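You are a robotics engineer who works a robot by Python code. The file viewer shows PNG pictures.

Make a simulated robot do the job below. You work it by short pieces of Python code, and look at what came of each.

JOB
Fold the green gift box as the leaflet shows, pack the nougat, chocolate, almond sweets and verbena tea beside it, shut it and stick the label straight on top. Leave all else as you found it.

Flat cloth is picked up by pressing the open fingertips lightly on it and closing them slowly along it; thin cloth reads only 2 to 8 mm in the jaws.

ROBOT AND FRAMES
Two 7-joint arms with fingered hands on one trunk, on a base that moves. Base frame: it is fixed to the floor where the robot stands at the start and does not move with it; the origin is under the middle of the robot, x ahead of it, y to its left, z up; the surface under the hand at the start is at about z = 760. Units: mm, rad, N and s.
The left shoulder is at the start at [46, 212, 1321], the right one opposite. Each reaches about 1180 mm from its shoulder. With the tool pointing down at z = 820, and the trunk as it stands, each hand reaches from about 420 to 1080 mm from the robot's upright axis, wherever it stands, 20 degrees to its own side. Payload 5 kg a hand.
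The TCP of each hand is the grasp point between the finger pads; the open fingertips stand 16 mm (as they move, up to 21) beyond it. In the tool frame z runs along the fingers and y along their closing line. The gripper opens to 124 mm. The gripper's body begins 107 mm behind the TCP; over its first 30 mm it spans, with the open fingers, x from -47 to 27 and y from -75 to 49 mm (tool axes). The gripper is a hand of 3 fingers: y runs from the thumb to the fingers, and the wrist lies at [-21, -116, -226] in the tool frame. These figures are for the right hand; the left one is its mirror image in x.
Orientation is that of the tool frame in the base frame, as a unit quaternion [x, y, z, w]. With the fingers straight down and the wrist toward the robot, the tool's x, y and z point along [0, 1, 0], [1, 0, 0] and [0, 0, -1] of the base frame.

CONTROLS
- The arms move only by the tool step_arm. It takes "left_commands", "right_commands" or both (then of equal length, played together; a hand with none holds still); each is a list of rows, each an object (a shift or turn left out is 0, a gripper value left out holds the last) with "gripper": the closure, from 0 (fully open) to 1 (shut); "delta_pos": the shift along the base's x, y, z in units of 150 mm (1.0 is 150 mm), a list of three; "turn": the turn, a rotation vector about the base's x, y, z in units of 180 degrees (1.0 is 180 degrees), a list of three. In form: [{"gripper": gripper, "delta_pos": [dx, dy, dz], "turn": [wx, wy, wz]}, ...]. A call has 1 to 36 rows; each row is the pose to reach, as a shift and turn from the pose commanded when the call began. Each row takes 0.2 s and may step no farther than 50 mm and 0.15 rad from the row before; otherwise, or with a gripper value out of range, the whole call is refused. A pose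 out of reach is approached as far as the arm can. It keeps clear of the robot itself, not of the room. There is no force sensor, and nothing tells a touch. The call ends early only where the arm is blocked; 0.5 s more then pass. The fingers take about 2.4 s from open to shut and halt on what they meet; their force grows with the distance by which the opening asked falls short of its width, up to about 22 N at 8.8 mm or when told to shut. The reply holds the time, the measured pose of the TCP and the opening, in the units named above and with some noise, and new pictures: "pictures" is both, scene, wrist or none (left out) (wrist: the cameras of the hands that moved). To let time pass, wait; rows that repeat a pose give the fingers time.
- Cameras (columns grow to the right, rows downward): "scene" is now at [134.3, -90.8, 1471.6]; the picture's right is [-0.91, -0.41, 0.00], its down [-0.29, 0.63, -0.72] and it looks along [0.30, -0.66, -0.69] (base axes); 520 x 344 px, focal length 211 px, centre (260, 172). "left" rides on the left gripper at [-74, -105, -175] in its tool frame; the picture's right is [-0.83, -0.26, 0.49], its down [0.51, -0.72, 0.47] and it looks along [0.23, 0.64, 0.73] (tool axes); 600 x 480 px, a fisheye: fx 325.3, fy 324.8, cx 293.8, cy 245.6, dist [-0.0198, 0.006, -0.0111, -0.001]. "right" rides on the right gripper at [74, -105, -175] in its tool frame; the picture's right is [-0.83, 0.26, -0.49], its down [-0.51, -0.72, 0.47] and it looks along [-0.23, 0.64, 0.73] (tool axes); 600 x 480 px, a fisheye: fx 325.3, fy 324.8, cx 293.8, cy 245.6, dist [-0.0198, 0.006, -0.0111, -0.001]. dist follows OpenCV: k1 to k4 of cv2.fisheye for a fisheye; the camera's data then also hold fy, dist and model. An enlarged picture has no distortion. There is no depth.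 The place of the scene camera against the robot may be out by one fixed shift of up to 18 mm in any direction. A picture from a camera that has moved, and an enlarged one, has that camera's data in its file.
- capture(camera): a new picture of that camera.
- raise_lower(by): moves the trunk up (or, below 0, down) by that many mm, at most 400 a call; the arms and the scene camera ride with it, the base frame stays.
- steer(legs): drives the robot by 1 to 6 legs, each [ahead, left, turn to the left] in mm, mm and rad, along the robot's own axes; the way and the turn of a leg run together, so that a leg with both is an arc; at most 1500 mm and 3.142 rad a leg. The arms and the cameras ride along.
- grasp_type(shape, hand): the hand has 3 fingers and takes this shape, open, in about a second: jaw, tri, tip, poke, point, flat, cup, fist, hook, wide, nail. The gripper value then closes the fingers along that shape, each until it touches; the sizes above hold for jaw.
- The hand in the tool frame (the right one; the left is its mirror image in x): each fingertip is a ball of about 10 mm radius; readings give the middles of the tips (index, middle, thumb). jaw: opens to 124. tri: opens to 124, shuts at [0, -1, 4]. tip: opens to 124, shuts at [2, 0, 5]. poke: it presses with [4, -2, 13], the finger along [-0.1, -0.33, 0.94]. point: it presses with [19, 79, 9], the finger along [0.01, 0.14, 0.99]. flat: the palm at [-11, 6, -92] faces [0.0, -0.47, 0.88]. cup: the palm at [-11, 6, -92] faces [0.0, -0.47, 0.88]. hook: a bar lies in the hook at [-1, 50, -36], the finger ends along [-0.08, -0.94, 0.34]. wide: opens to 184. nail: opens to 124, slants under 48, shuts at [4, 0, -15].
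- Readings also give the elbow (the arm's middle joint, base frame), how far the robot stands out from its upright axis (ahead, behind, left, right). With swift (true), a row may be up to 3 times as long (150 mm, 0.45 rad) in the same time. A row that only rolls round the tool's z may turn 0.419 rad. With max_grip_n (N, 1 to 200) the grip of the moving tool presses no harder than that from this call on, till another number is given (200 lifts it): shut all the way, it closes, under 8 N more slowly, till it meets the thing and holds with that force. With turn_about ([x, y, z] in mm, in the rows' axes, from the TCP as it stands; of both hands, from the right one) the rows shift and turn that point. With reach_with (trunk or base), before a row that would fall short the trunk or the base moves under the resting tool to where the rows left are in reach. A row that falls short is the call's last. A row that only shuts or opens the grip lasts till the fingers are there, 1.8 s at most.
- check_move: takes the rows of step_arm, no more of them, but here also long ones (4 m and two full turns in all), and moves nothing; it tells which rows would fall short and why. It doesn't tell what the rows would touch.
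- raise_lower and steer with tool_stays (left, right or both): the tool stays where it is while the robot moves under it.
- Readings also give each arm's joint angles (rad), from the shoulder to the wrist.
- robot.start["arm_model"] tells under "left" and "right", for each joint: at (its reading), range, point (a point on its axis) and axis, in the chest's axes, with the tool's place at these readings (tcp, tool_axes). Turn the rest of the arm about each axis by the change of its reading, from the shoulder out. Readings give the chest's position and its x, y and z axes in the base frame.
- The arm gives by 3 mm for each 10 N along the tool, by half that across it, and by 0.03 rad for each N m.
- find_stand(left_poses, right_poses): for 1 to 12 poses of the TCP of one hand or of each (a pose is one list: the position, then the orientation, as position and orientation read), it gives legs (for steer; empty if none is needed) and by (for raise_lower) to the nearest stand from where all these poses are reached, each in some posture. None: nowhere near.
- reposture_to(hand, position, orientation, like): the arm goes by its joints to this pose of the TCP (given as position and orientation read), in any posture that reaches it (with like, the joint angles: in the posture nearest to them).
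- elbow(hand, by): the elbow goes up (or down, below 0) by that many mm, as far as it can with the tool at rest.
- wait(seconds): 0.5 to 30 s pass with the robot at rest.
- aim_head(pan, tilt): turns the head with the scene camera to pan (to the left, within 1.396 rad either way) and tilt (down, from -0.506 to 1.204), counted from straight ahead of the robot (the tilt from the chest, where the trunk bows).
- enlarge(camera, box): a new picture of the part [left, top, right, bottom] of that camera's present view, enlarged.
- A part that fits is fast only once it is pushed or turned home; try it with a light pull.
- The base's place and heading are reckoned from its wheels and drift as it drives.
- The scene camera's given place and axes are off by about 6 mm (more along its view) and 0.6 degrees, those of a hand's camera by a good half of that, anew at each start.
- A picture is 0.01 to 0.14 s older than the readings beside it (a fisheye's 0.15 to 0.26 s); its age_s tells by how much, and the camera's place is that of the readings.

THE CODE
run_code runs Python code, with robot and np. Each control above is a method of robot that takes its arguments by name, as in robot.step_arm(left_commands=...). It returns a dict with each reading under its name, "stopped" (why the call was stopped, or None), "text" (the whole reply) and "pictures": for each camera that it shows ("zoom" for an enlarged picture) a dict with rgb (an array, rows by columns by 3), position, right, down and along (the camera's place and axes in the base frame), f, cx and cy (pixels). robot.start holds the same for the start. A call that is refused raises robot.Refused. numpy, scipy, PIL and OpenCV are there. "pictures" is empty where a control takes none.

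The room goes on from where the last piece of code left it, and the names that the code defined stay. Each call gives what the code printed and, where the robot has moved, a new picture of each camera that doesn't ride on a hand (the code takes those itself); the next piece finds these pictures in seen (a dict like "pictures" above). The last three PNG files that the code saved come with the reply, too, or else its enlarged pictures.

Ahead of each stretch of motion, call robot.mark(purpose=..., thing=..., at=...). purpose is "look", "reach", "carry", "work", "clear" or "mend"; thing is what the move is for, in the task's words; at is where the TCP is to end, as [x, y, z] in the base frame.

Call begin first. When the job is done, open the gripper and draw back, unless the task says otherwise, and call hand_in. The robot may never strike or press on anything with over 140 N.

Request:
begin()

```text
The code runs in /workdir/runs/start0.
time: 0.0
left_position: [693.0, -53.4, 920.7]
left_orientation: [0.707, 0.707, 0.001, 0.0]
left_opening: 123.6
left_shape: jaw
left_fingertips: [[-8.9, 71.3, 3.7], [16.6, 71.0, 4.8], [-0.2, -72.4, 2.4]]
left_joint angles: [1.283, 0.421, -1.223, 1.857, 0.438, -1.567, 1.218]
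left_elbow: [421.7, 377.8, 1074.2]
right_position: [587.3, -626.0, 880.0]
right_orientation: [0.707, 0.707, 0.0, -0.001]
right_opening: 123.6
right_shape: jaw
right_fingertips: [[9.0, 71.2, 4.1], [-15.6, 71.7, 5.3], [0.8, -71.9, 2.2]]
right_joint angles: [-0.154, 1.581, -0.003, 1.747, 1.229, -0.475, 0.393]
right_elbow: [75.6, -690.0, 1310.7]
trunk travel left (down, up): [-507.0, 56.0]
robot x, y, heading: [0.9, -0.5, 0.004]
stands out: [787.0, 260.0, 458.0, 786.0]
chest position: [26.6, -0.2, 1326.5]
chest axes: [[0.9487, 0.0, -0.3161], [0.0, 1.0, 0.0], [0.3161, 0.0, 0.9487]]
head pan, tilt: [-1.143, 0.761]
at 0 s; pictures: scene
```

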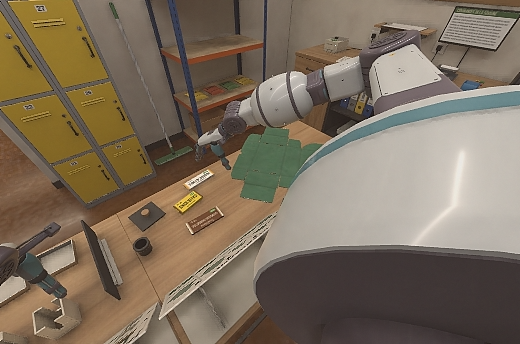

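```python
from PIL import Image
import json
print({k:(v if k not in ('pictures',) else list(v.keys())) for k,v in robot.start.items()})
def save(p,name,scale=1):
    im=Image.fromarray(np.asarray(p['rgb']).astype(np.uint8))
    if scale!=1: im=im.resize((int(im.width*scale),int(im.height*scale)),Image.LANCZOS)
    im.save(name)
for c in ['scene','left','right']:
    r=robot.capture(camera=c)
    p=r['pictures'][c]
    print({k:v for k,v in p.items() if k!='rgb'})
    save(p,c+'.png',2)
```

```text
{'stopped': None, 'text': 'time: 0.0\nleft_position: [693.0, -53.4, 920.7]\nleft_orientation: [0.707, 0.707, 0.001, 0.0]\nleft_opening: 123.6\nleft_shape: jaw\nleft_fingertips: [[-8.9, 71.3, 3.7], [16.6, 71.0, 4.8], [-0.2, -72.4, 2.4]]\nleft_joint angles: [1.283, 0.421, -1.223, 1.857, 0.438, -1.567, 1.218]\nleft_elbow: [421.7, 377.8, 1074.2]\nright_position: [587.3, -626.0, 880.0]\nright_orientation: [0.707, 0.707, 0.0, -0.001]\nright_opening: 123.6\nright_shape: jaw\nright_fingertips: [[9.0, 71.2, 4.1], [-15.6, 71.7, 5.3], [0.8, -71.9, 2.2]]\nright_joint angles: [-0.154, 1.581, -0.003, 1.747, 1.229, -0.475, 0.393]\nright_elbow: [75.6, -690.0, 1310.7]\ntrunk travel left (down, up): [-507.0, 56.0]\nrobot x, y, heading: [0.9, -0.5, 0.004]\nstands out: [787.0, 260.0, 458.0, 786.0]\nchest position: [26.6, -0.2, 1326.5]\nchest axes: [[0.9487, 0.0, -0.3161], [0.0, 1.0, 0.0], [0.3161, 0.0, 0.9487]]\nhead pan, tilt: [-1.143, 0.761]', 'time': 0.0, 'left_position': [693.0, -53.4, 920.7], 'left_orientation': [0.707, 0.707, 0.001, 0.0], 'left_opening': 123.6, 'left_shape': 'jaw', 'left_fingertips': [[-8.9, 71.3, 3.7], [16.6, 71.0, 4.8], [-0.2, -72.4, 2.4]], 'left_joint angles': [1.283, 0.421, -1.223, 1.857, 0.438, -1.567, 1.218], 'left_elbow': [421.7, 377.8, 1074.2], 'right_position': [587.3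, -626.0, 880.0], 'right_orientation': [0.707, 0.707, 0.0, -0.001], 'right_opening': 123.6, 'right_shape': 'jaw', 'right_fingertips': [[9.0, 71.2, 4.1], [-15.6, 71.7, 5.3], [0.8, -71.9, 2.2]], 'right_joint angles': [-0.154, 1.581, -0.003, 1.747, 1.229, -0.475, 0.393], 'right_elbow': [75.6, -690.0, 1310.7], 'trunk travel left (down, up)': [-507.0, 56.0], 'robot x, y, heading': [0.9, -0.5, 0.004], 'stands out': [787.0, 260.0, 458.0, 786.0], 'chest position': [26.6, -0.2, 1326.5], 'chest axes': [[0.9487, 0.0, -0.3161], [0.0, 1.0, 0.0], [0.3161, 0.0, 0.9487]], 'head pan, tilt': [-1.143, 0.761], 'pictures': ['scene', 'right', 'left'], 'arm_model': {'left': {'at': [1.28264, 0.42045, -1.22278, 1.85633, 0.4379, -1.56731, 1.21841], 'range': [[-1.15192, 2.96706], [-0.40143, 2.56563], [-2.56563, 2.56563], [0.03491, 2.51327], [-2.86234, 2.86234], [-2.00713, 2.00713], [-3.00197, 3.00197]], 'point': [[20.0, 127.9, 0.0], [20.0, 211.7, 0.0], [145.6, 270.3, -37.2], [455.4, 376.2, -116.3], [518.4, 249.0, -83.1], [578.4, -32.8, 1.6], [623.6, -32.8, -29.6]], 'axis': [[0.0, -1.0, 0.0], [0.2842, 0.0, 0.9588], [-0.8752, -0.4082, 0.2594], [-0.1337, -0.3113, -0.9409], [-0.1995, 0.9384, -0.2821], [-0.5326, -0.3455, -0.7726], [-0.8232, -0.0006, 0.5678]], 'slides': [False, False, False, False, False, False, False], 'tcp': [759.4, -54.0, -175.8], 'tool_axes': [[-0.0007, 1.0, 0.0], [0.9489, 0.0007, 0.3157], [0.3157, 0.0002, -0.9489]]}, 'right': {'at': [-0.15411, 1.58162, -0.00332, 1.7476, 1.22854, -0.47543, 0.39305], 'range': [[-1.15192, 2.96706], [-0.40143, 2.56563], [-2.56563, 2.56563], [0.03491, 2.51327], [-2.86234, 2.86234], [-2.00713, 2.00713], [-3.00197, 3.00197]], 'point': [[20.0, -128.0, 0.0], [20.0, -211.7, 0.0], [20.2, -355.2, 1.5], [56.3, -690.1, -0.5], [199.9, -700.6, -23.2], [491.7, -647.8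, -70.2], [537.0, -647.8, -101.4]], 'axis': [[0.0, -1.0, 0.0], [-0.9881, 0.0, 0.1535], [0.0017, -0.9999, 0.0107], [0.1569, 0.0108, 0.9876], [0.9719, 0.1759, -0.1563], [0.2179, -0.9236, 0.3153], [0.8234, 0.0005, -0.5674]], 'slides': [False, False, False, False, False, False, False], 'tcp': [672.9, -626.3, -247.5], 'tool_axes': [[-0.0006, 1.0, 0.0001], [0.9487, 0.0006, 0.3161], [0.3161, 0.0003, -0.9487]]}}}
{'position': array([ 134.3,  -90.8, 1471.6]), 'right': array([-0.9103, -0.414 ,  0.    ]), 'down': array([-0.2852,  0.6272, -0.7248]), 'along': array([ 0.3   , -0.6597, -0.689 ]), 'f': 211.3, 'cx': 260.0, 'cy': 172.0, 'age_s': 0.046}
{'position': array([ 586.2, -127.8, 1093.9]), 'right': array([-0.2604, -0.8304, -0.4926]), 'down': array([-0.7222,  0.5061, -0.4715]), 'along': array([ 0.6408,  0.2329, -0.7315]), 'f': 325.3, 'cx': 293.8, 'cy': 245.6, 'fy': 324.8, 'dist': array([-0.0198,  0.006 , -0.0111, -0.001 ]), 'model': 'fisheye', 'age_s': 0.195}
{'position': array([ 481.9, -553.9, 1054.1]), 'right': array([ 0.2627, -0.8301,  0.4918]), 'down': array([-0.7217, -0.5074, -0.4709]), 'along': array([ 0.6404, -0.2312, -0.7324]), 'f': 325.3, 'cx': 293.8, 'cy': 245.6, 'fy': 324.8, 'dist': array([-0.0198,  0.006 , -0.0111, -0.001 ]), 'model': 'fisheye', 'age_s': 0.185}
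at 0 s; pictures: scene.png, left.png, right.png
```

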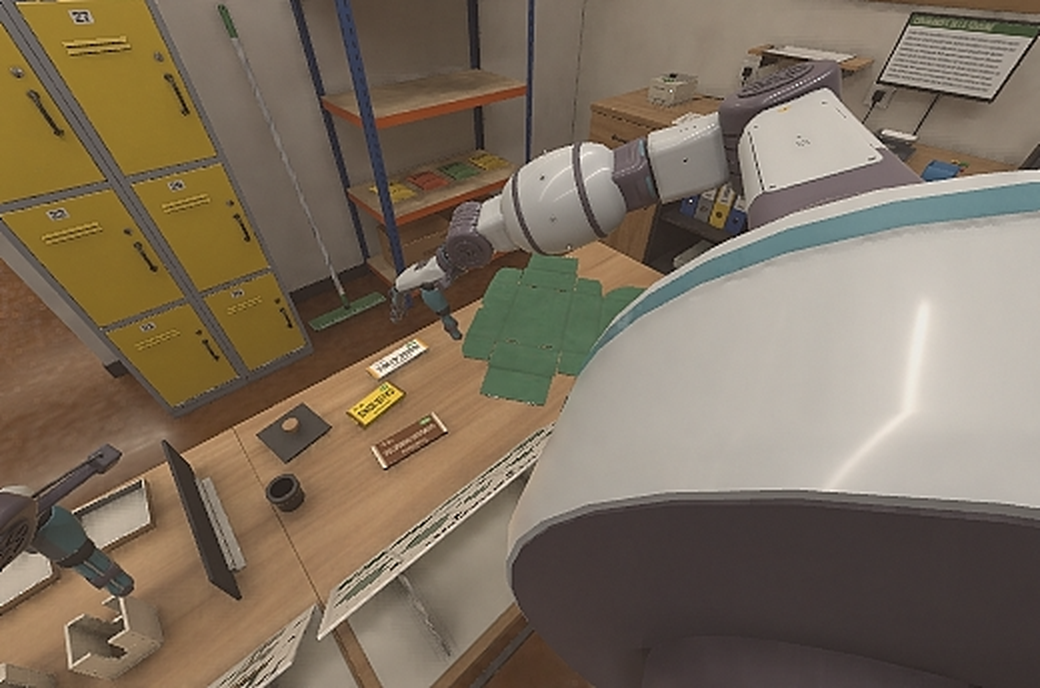

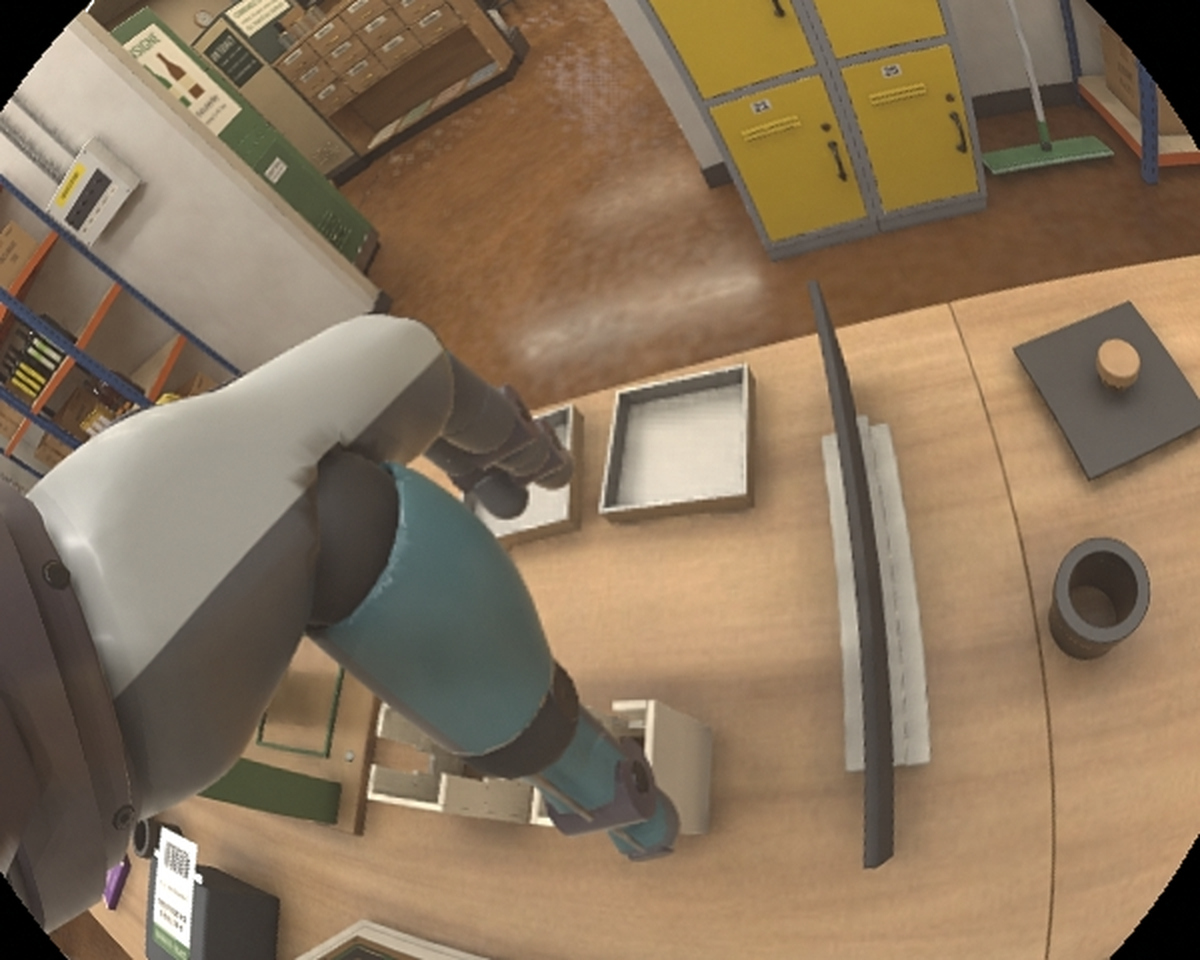

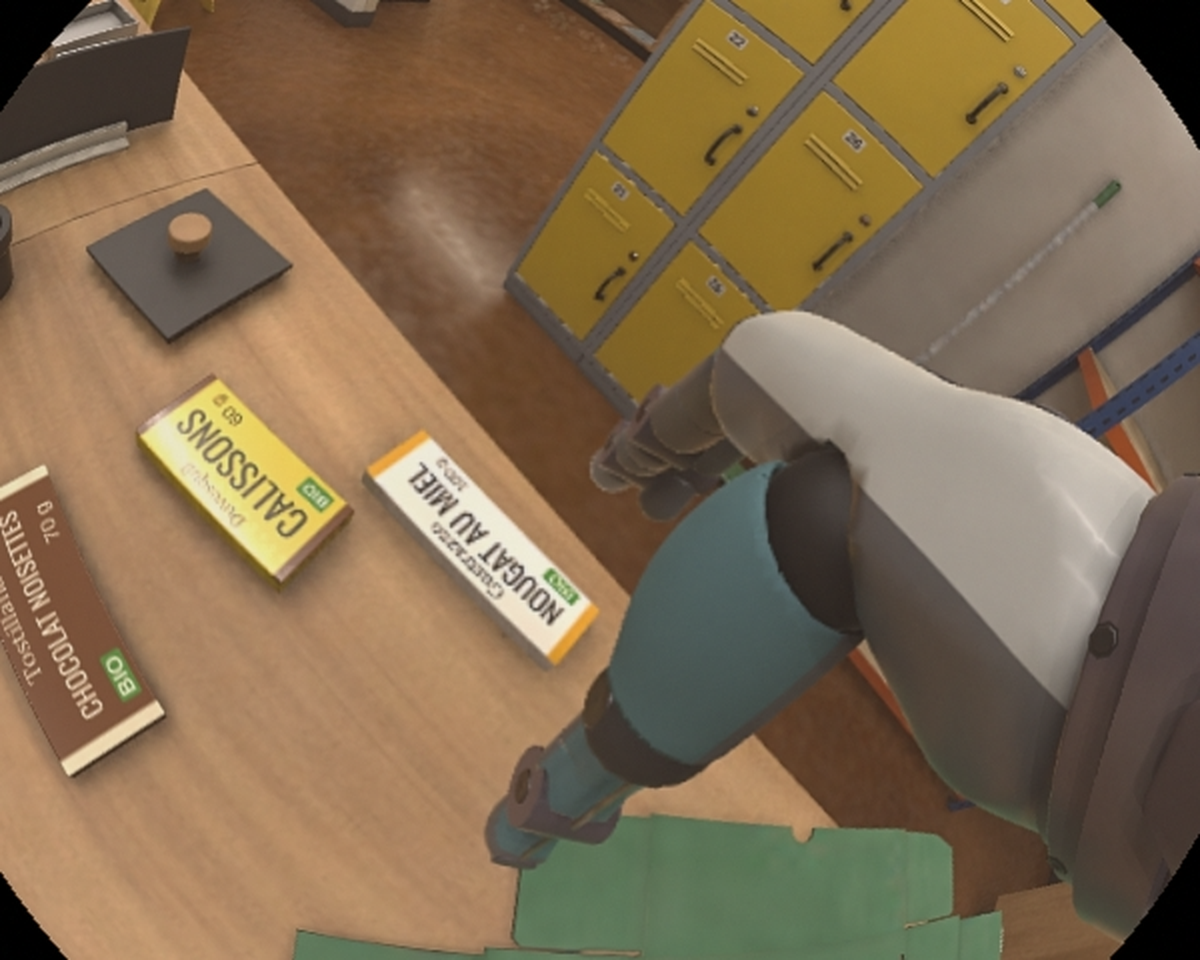

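```python
for i,b in enumerate([[220,110,330,210],[150,190,290,330],[110,150,240,260]]):
    r=robot.enlarge(camera='scene',box=b)
    p=r['pictures']['zoom']; print(p['rgb'].shape,{k:v for k,v in p.items() if k!='rgb'})
    save(p,f'z{i}.png')
```

```text
(344, 520, 3) {'position': array([ 134.3,  -90.8, 1471.6]), 'right': array([-0.9103, -0.414 ,  0.    ]), 'down': array([-0.2852,  0.6272, -0.7248]), 'along': array([ 0.3   , -0.6597, -0.689 ]), 'f': 726.8, 'cx': 208.4, 'cy': 213.3, 'age_s': 0.046}
(344, 520, 3) {'position': array([ 134.3,  -90.8, 1471.6]), 'right': array([-0.9103, -0.414 ,  0.    ]), 'down': array([-0.2852,  0.6272, -0.7248]), 'along': array([ 0.3   , -0.6597, -0.689 ]), 'f': 519.1, 'cx': 358.3, 'cy': -44.2, 'age_s': 0.046}
(344, 520, 3) {'position': array([ 134.3,  -90.8, 1471.6]), 'right': array([-0.9103, -0.414 ,  0.    ]), 'down': array([-0.2852,  0.6272, -0.7248]), 'along': array([ 0.3   , -0.6597, -0.689 ]), 'f': 660.7, 'cx': 525.8, 'cy': 68.8, 'age_s': 0.046}
at 0 s; pictures: z0.png, z1.png, z2.png
```

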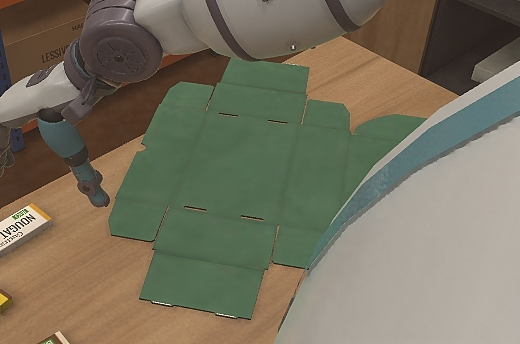

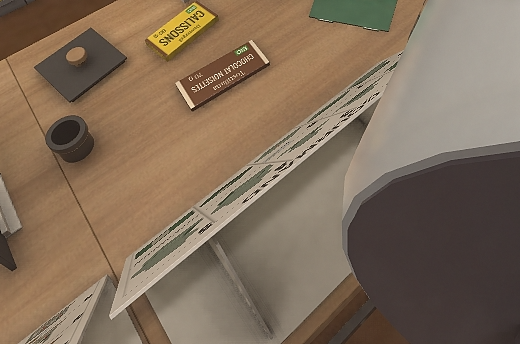

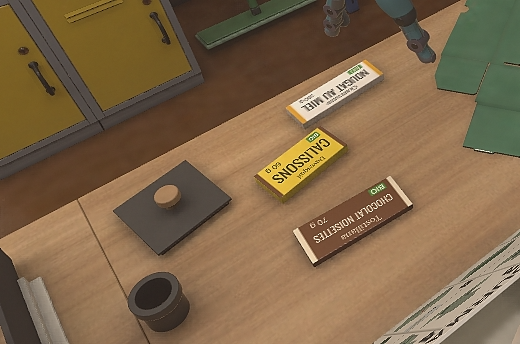

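```python
robot.mark(purpose="look",thing="bench and leaflet",at=[693,-53,921])
V={}
r=robot.aim_head(pan=-0.3,tilt=0.75); V['a']=r['pictures']['scene']; save(V['a'],'a.png',2)
r=robot.aim_head(pan=0.7,tilt=0.6); V['b']=r['pictures']['scene']; save(V['b'],'b.png',2)
print(r['text'])
```

```text
time: 3.2
left_position: [693.0, -53.4, 920.7]
left_orientation: [0.707, 0.707, 0.001, 0.0]
left_opening: 123.6
left_shape: jaw
left_fingertips: [[-8.9, 71.3, 3.7], [16.6, 71.0, 4.8], [-0.2, -72.4, 2.4]]
left_joint angles: [1.283, 0.421, -1.223, 1.857, 0.438, -1.567, 1.218]
left_elbow: [421.7, 377.8, 1074.2]
right_position: [587.3, -626.0, 880.0]
right_orientation: [0.707, 0.707, 0.0, -0.001]
right_opening: 123.9
right_shape: jaw
right_fingertips: [[9.0, 71.2, 4.1], [-15.6, 71.7, 5.3], [0.8, -71.9, 2.2]]
right_joint angles: [-0.154, 1.581, -0.003, 1.747, 1.229, -0.475, 0.393]
right_elbow: [75.6, -690.0, 1310.7]
trunk travel left (down, up): [-507.0, 56.0]
robot x, y, heading: [0.9, -0.5, 0.004]
stands out: [787.0, 260.0, 458.0, 786.0]
chest position: [26.6, -0.2, 1326.5]
chest axes: [[0.9487, 0.0, -0.3161], [0.0, 1.0, 0.0], [0.3161, 0.0, 0.9487]]
head pan, tilt: [0.7, 0.6]
at 3 s; pictures: scene, a.png, b.png
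```

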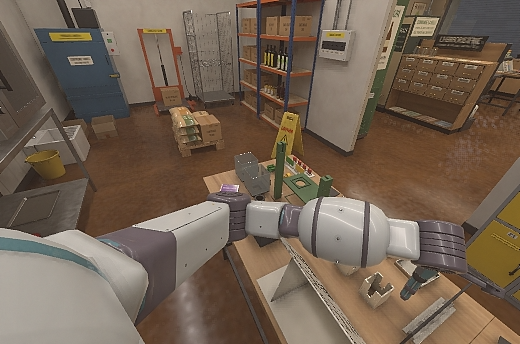

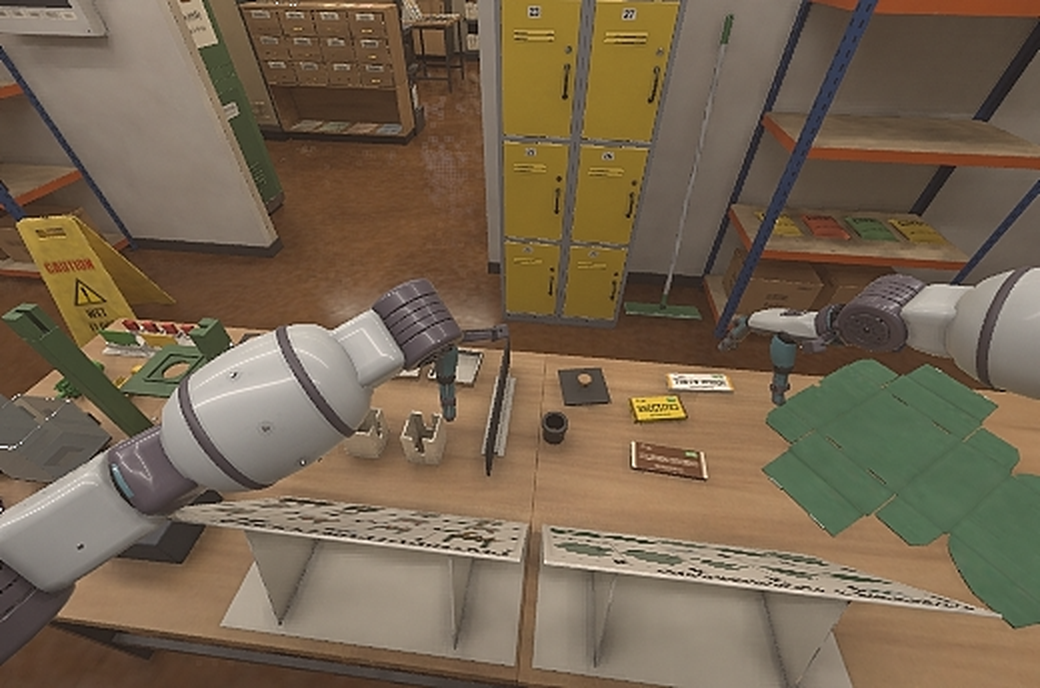

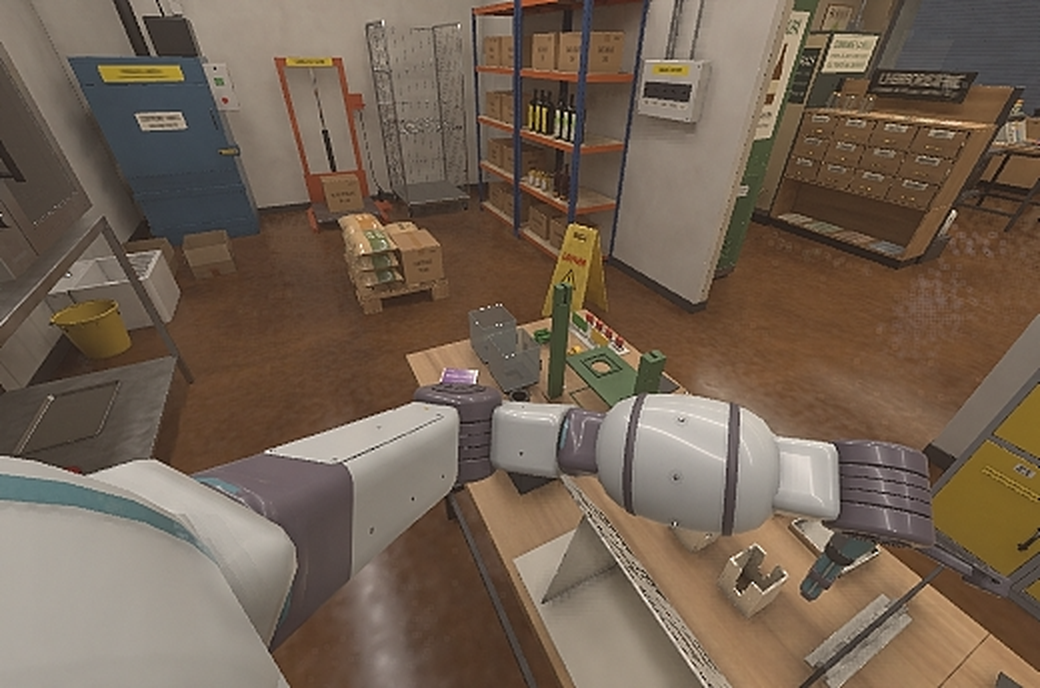

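```python
import cv2
from scipy.spatial.transform import Rotation as R
def ray(p,u,v):
    if p.get('model')=='fisheye':
        K=np.array([[p['f'],0,p['cx']],[0,p['fy'],p['cy']],[0,0,1.]])
        xd=(u-p['cx'])/p['f']; yd=(v-p['cy'])/p['fy']; td=np.hypot(xd,yd); k=p['dist']; t=td
        for _ in range(30):
            t=t-(t*(1+k[0]*t**2+k[1]*t**4+k[2]*t**6+k[3]*t**8)-td)/(1+3*k[0]*t**2+5*k[1]*t**4+7*k[2]*t**6+9*k[3]*t**8)
        s=np.sin(t)/max(td,1e-9); d=np.array([xd*s,yd*s,np.cos(t)])
    else:
        d=np.array([(u-p['cx'])/p['f'],(v-p['cy'])/p['f'],1.])
    w=d[0]*np.array(p['right'])+d[1]*np.array(p['down'])+d[2]*np.array(p['along'])
    return w/np.linalg.norm(w)
def hit(p,u,v,z=760.):
    d=ray(p,u,v); o=np.array(p['position']); return o+d*(z-o[2])/d[2]
def proj(p,X):
    X=np.asarray(X,float); d=X-np.array(p['position'])
    c=np.stack([d@np.array(p['right']),d@np.array(p['down']),d@np.array(p['along'])],-1)
    if p.get('model')=='fisheye':
        r=np.hypot(c[...,0],c[...,1]); t=np.arctan2(r,c[...,2]); k=p['dist']
        td=t*(1+k[0]*t**2+k[1]*t**4+k[2]*t**6+k[3]*t**8)
        r=np.maximum(r,1e-9)
        return np.stack([p['cx']+p['f']*td*c[...,0]/r,p['cy']+p['fy']*td*c[...,1]/r],-1)
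    return np.stack([p['cx']+p['f']*c[...,0]/c[...,2],p['cy']+p['f']*c[...,1]/c[...,2]],-1)
def ortho(p,x0,x1,y0,y1,z=760.,s=1.0,name=None,grid=50):
    # top view: up = +x, left = +y
    xs=np.arange(x1,x0,-1/s); ys=np.arange(y1,y0,-1/s)
    X,Y=np.meshgrid(xs,ys,indexing='ij')
    P=np.stack([X,Y,np.full_like(X,z)],-1)
    uv=proj(p,P).astype(np.float32)
    im=cv2.remap(np.ascontiguousarray(p['rgb']).astype(np.uint8),uv[...,0]-0.5*0,uv[...,1],cv2.INTER_CUBIC)
    im[((P-np.array(p['position']))@np.array(p['along']))<=0]=0
    if grid:
        ov=im.copy()
        for x in np.arange(np.ceil(x0/grid)*grid,x1,grid):
            r=int(round((x1-x)*s)); cv2.line(ov,(0,r),(im.shape[1],r),(255,255,255),1); cv2.putText(im,str(int(x)),(2,r-2),0,0.4,(255,255,0),1);cv2.putText(ov,str(int(x)),(2,r-2),0,0.4,(255,255,0),1)
        for y in np.arange(np.ceil(y0/grid)*grid,y1,grid):
            c=int(round((y1-y)*s)); cv2.line(ov,(c,0),(c,im.shape[0]),(255,255,255),1); cv2.putText(im,str(int(y)),(c+2,12),0,0.4,(255,255,0),1);cv2.putText(ov,str(int(y)),(c+2,12),0,0.4,(255,255,0),1)
        im=cv2.addWeighted(im,0.75,ov,0.25,0)
    if name: Image.fromarray(im).save(name)
    return im
V['s']=robot.start['pictures']['scene']; V['l0']=robot.start['pictures']['left']; V['r0']=robot.start['pictures']['right']
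ortho(V['a'],-200,1400,-1300,1100,s=0.55,name='oa.png',grid=100)
ortho(V['s'],-200,1100,-1500,100,s=0.7,name='os.png',grid=100)
ortho(V['b'],-200,1600,-300,1400,s=0.55,name='ob.png',grid=100);
```

```text
at 3 s; pictures: oa.png, os.png, ob.png
```

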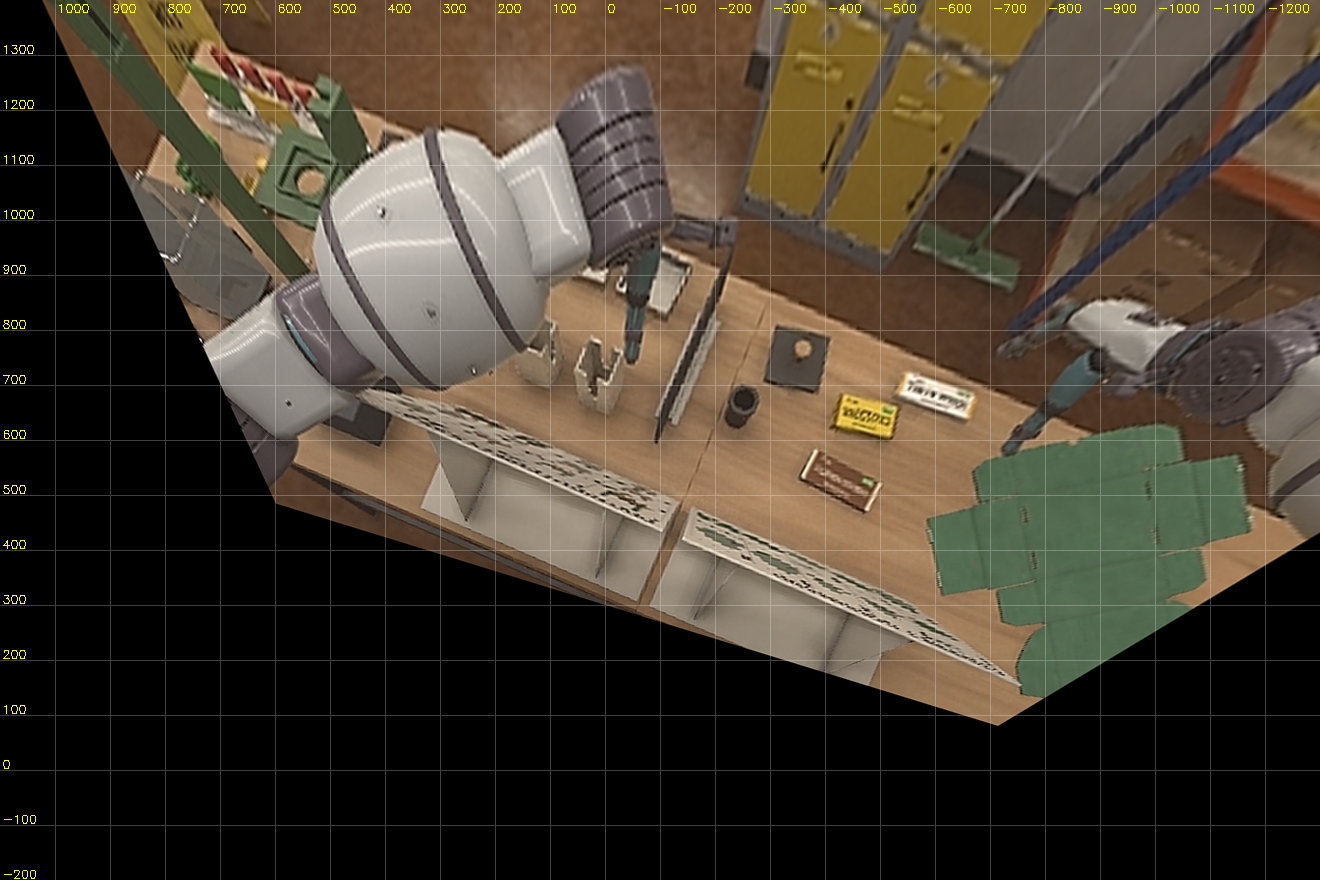

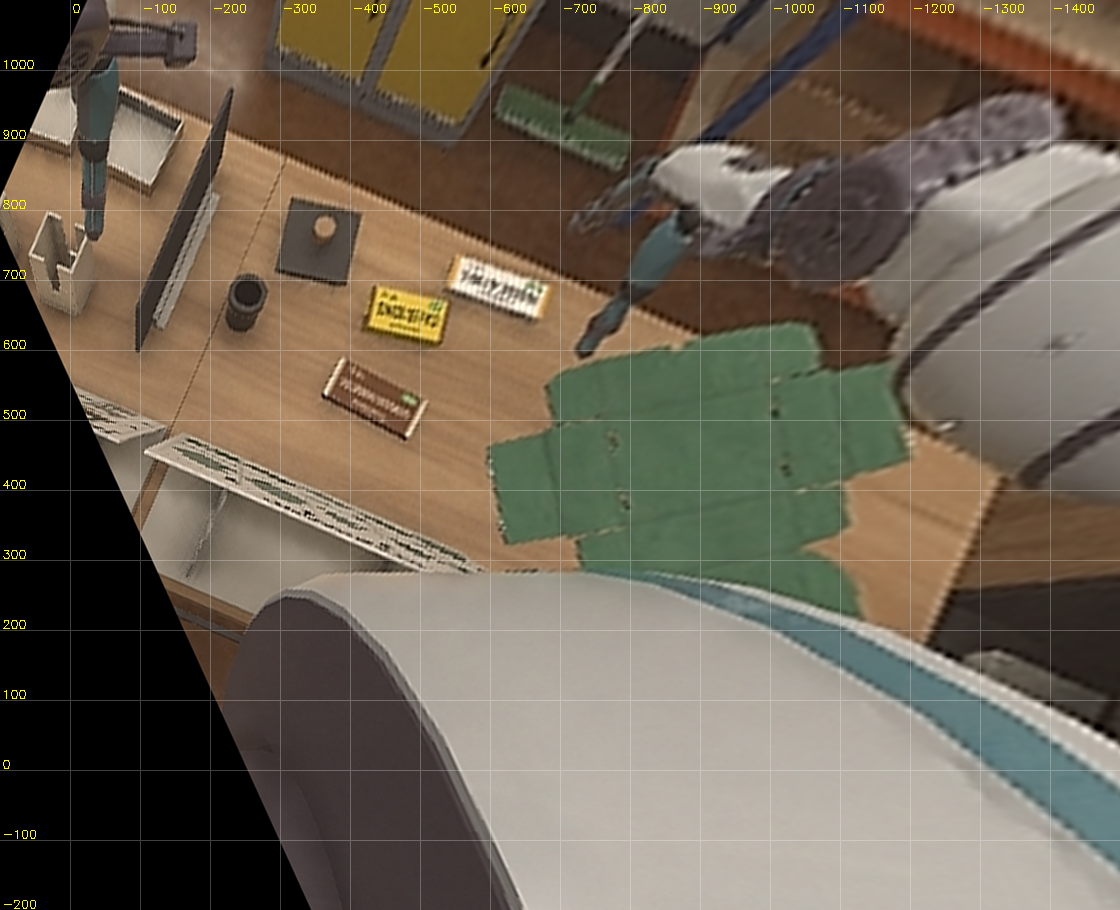

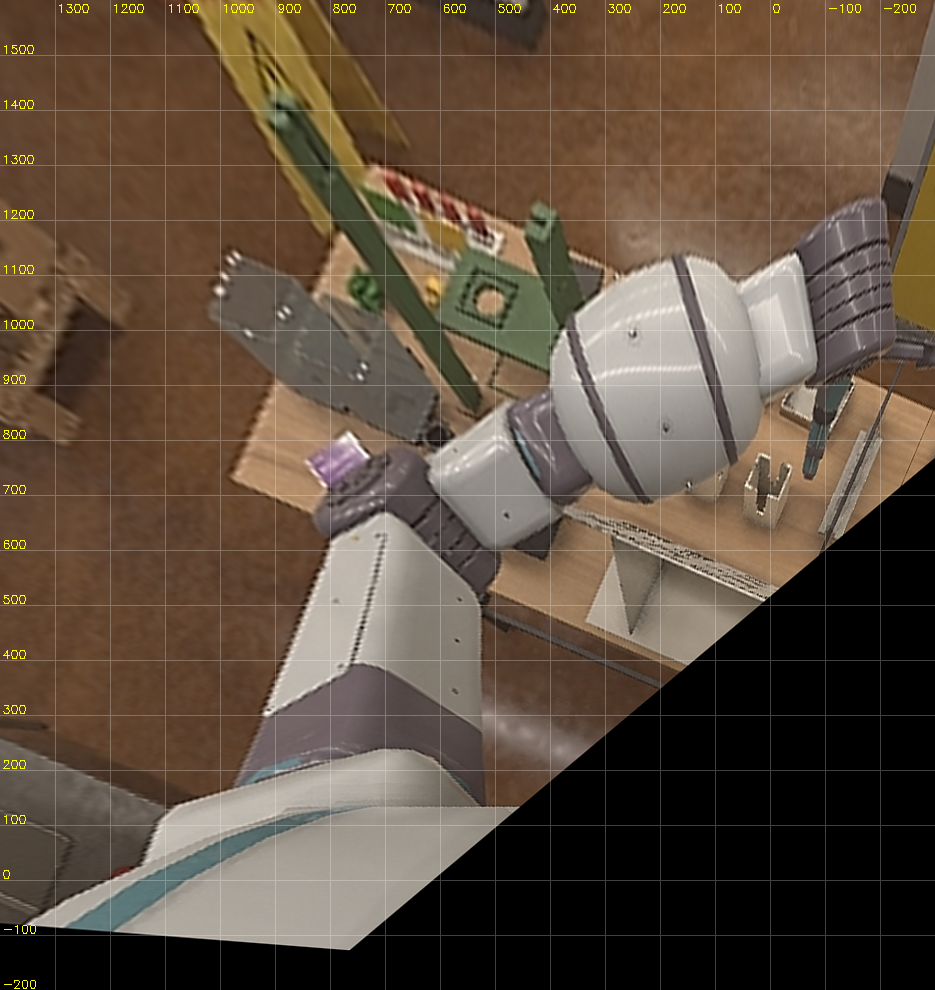

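```python
def zoom(cam,box,name,scale=2):
    r=robot.enlarge(camera=cam,box=box); p=r['pictures']['zoom']; save(p,name,scale); return p
zoom('left',[30,390,160,480],'z0.png',1.5)
zoom('scene',[190,140,330,230],'z1.png')
zoom('scene',[200,165,270,210],'z2.png');
```

```text
at 3 s; pictures: z0.png, z1.png, z2.png
```

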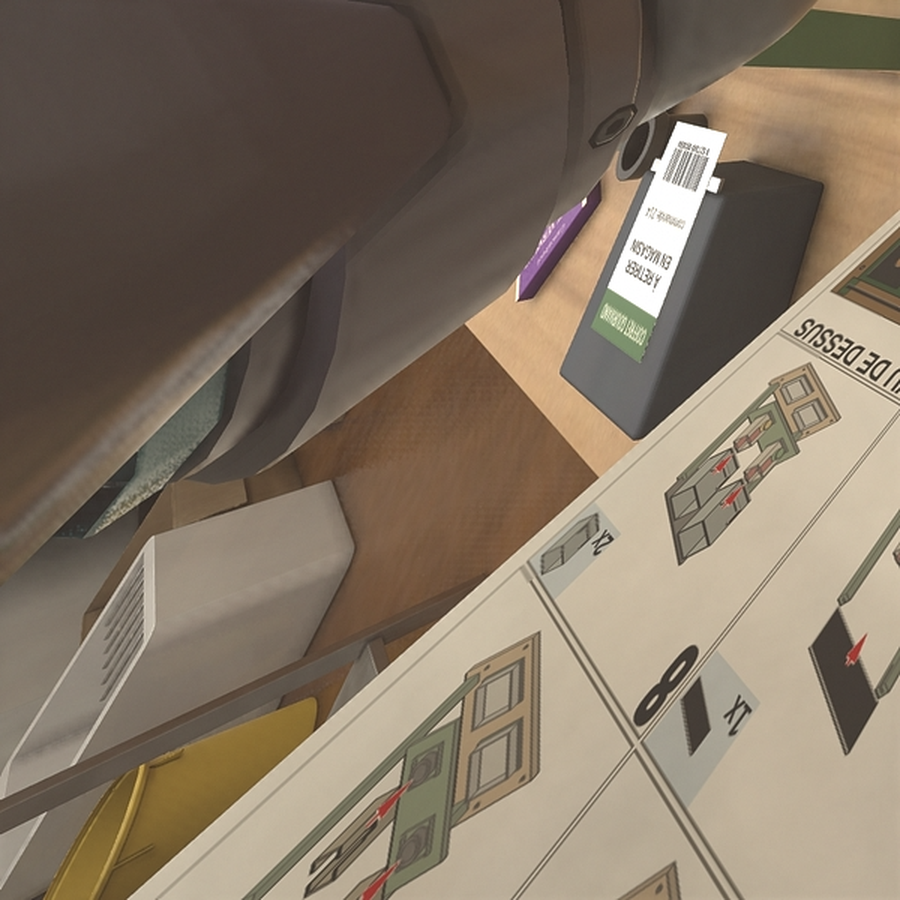

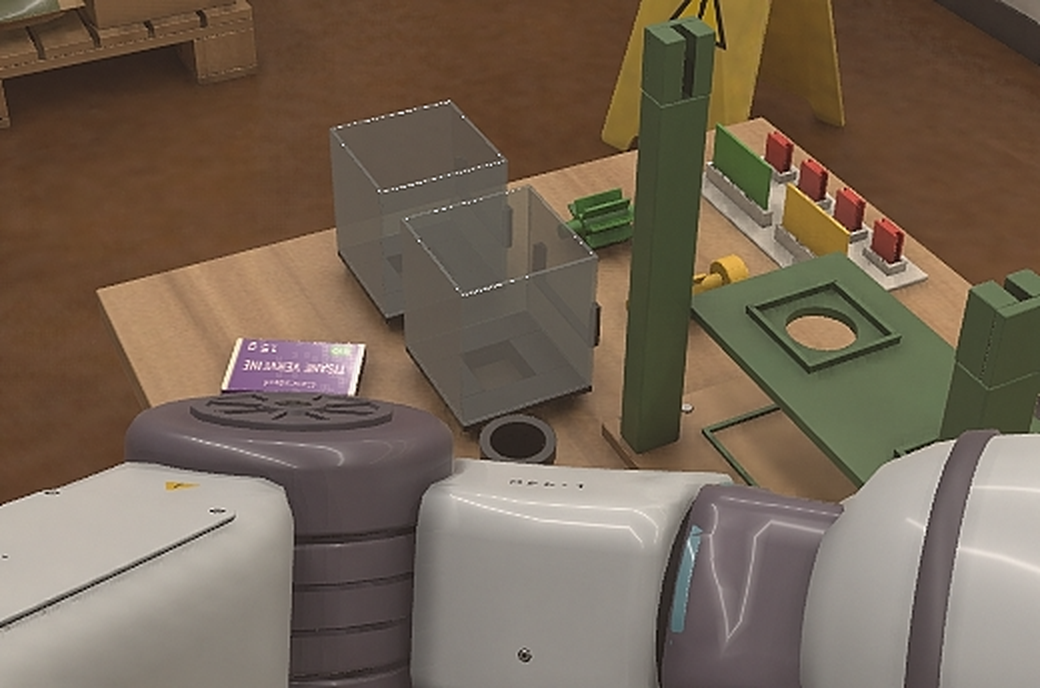

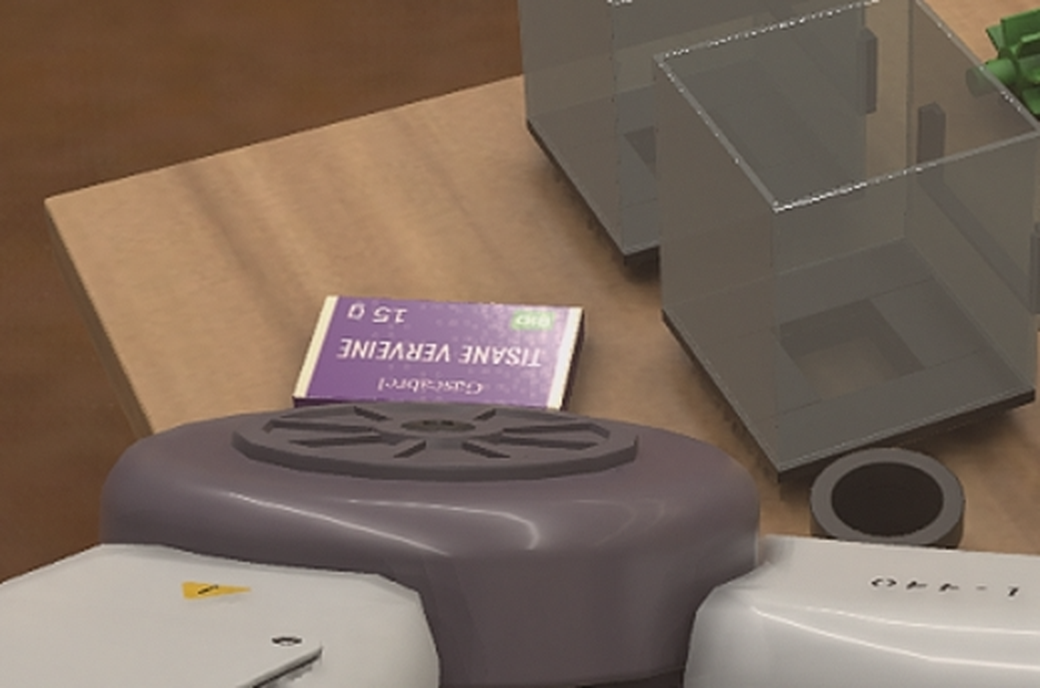

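```python
Z={}
Z[0]=zoom('right',[0,280,200,480],'z0.png',1.5)
Z[1]=zoom('right',[100,380,400,480],'z1.png',1.5)
Z[2]=zoom('left',[150,380,450,480],'z2.png',1.5)
for k in Z: print({a:b for a,b in Z[k].items() if a!='rgb'}, Z[k]['rgb'].shape)
```

```text
{'position': array([ 481.9, -553.9, 1054.1]), 'right': array([ 0.2627, -0.8301,  0.4918]), 'down': array([-0.7216, -0.5074, -0.471 ]), 'along': array([ 0.6404, -0.2312, -0.7324]), 'f': 294.8, 'cx': 632.1, 'cy': -32.4, 'age_s': 0.177} (600, 600, 3)
{'position': array([ 481.9, -553.9, 1054.1]), 'right': array([ 0.2627, -0.8301,  0.4918]), 'down': array([-0.7216, -0.5074, -0.471 ]), 'along': array([ 0.6404, -0.2312, -0.7324]), 'f': 450.9, 'cx': 407.4, 'cy': -47.1, 'age_s': 0.177} (600, 600, 3)
{'position': array([ 586.2, -127.8, 1094. ]), 'right': array([-0.2604, -0.8304, -0.4926]), 'down': array([-0.7222,  0.5061, -0.4715]), 'along': array([ 0.6408,  0.2329, -0.7315]), 'f': 468.9, 'cx': 284.3, 'cy': -40.8, 'age_s': 0.187} (600, 600, 3)
at 3 s; pictures: z0.png, z1.png, z2.png
```

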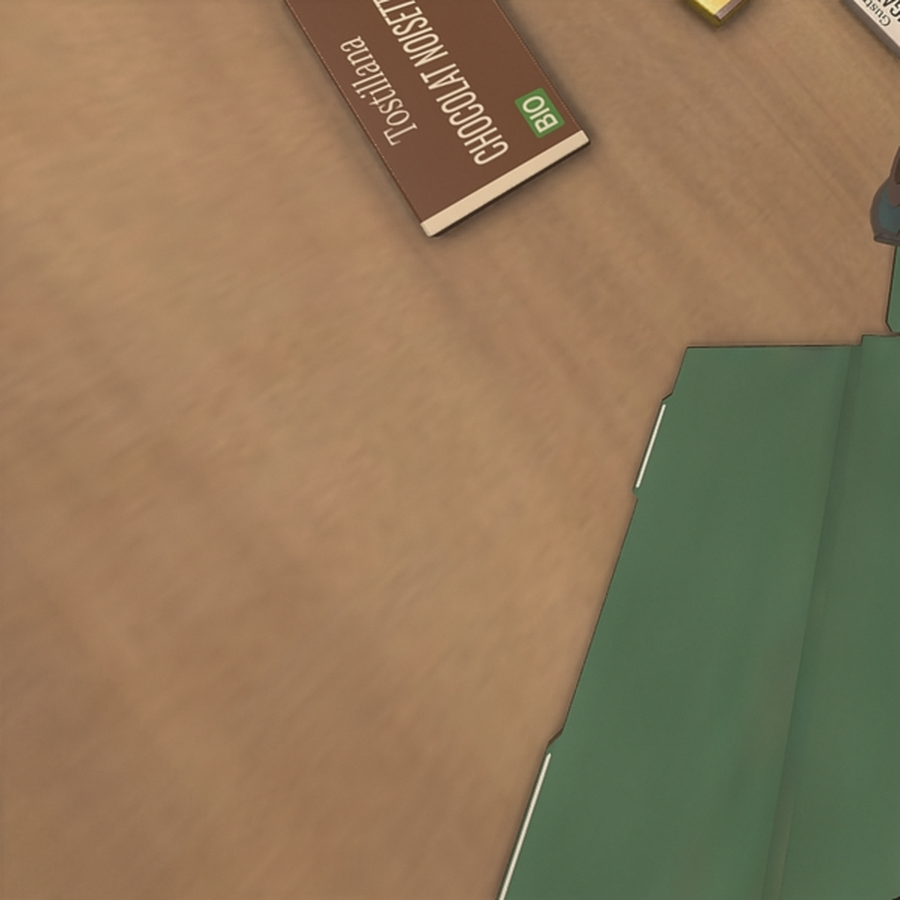

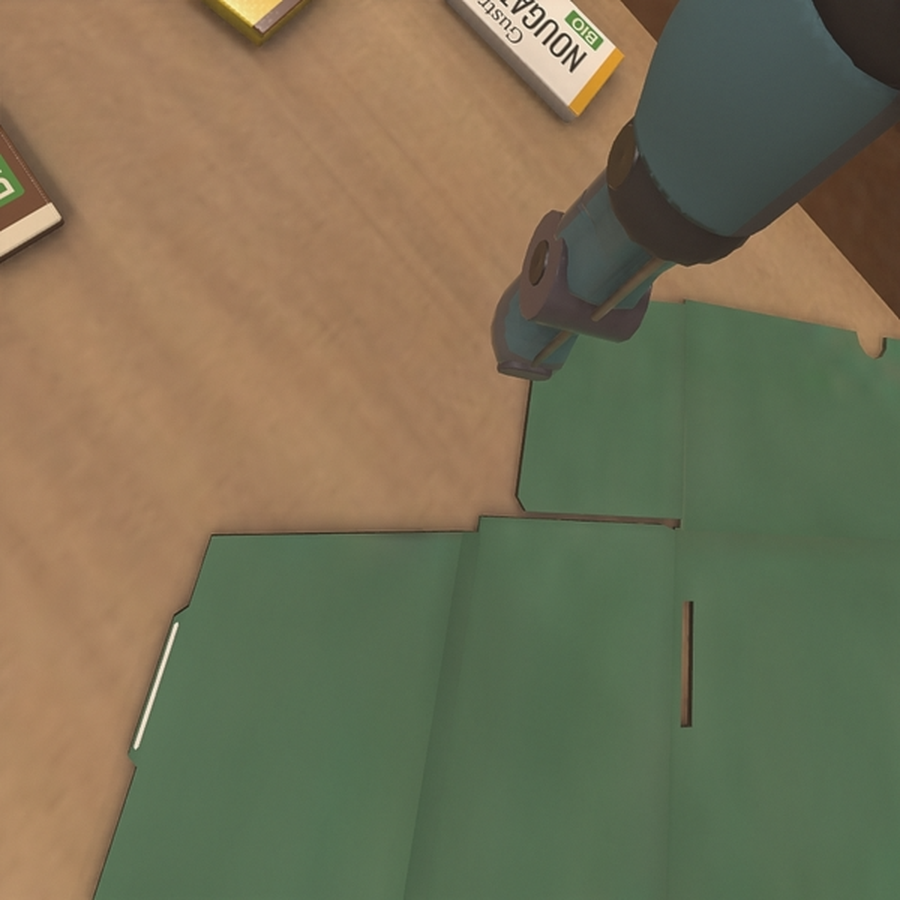

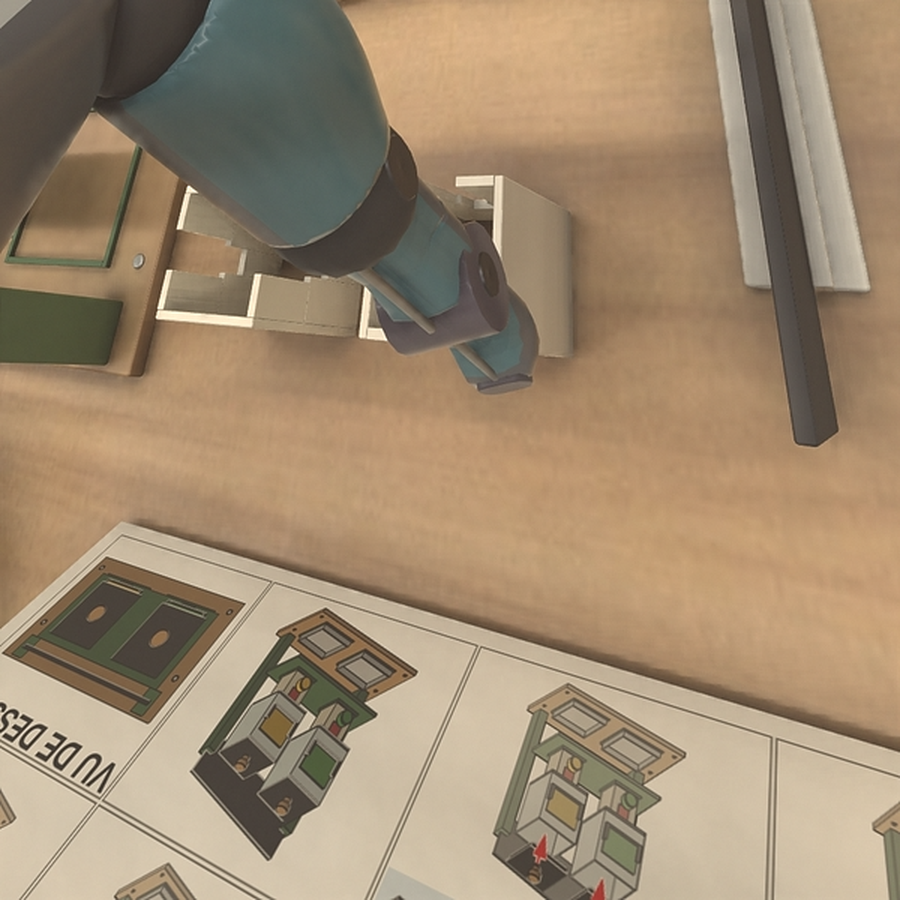

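```python
Z[0]=zoom('left',[400,440,600,480],'z0.png',1.5)
Z[1]=zoom('right',[0,440,200,480],'z1.png',1.5)
Z[2]=zoom('right',[0,440,600,480],'z2.png',1.5)
for k in Z: print({a:b for a,b in Z[k].items() if a!='rgb'}, Z[k]['rgb'].shape)
```

```text
{'position': array([ 586.2, -127.8, 1094. ]), 'right': array([-0.2604, -0.8304, -0.4926]), 'down': array([-0.7222,  0.5061, -0.4715]), 'along': array([ 0.6408,  0.2329, -0.7315]), 'f': 342.7, 'cx': -135.1, 'cy': -135.1, 'age_s': 0.187} (600, 600, 3)
{'position': array([ 481.9, -553.9, 1054.1]), 'right': array([ 0.2627, -0.8301,  0.4918]), 'down': array([-0.7216, -0.5074, -0.471 ]), 'along': array([ 0.6404, -0.2312, -0.7324]), 'f': 333.2, 'cx': 714.4, 'cy': -114.8, 'age_s': 0.177} (600, 600, 3)
{'position': array([ 481.9, -553.9, 1054.1]), 'right': array([ 0.2627, -0.8301,  0.4918]), 'down': array([-0.7216, -0.5074, -0.471 ]), 'along': array([ 0.6404, -0.2312, -0.7324]), 'f': 139.9, 'cx': 299.8, 'cy': 299.8, 'age_s': 0.177} (600, 600, 3)
at 3 s; pictures: z0.png, z1.png, z2.png
```

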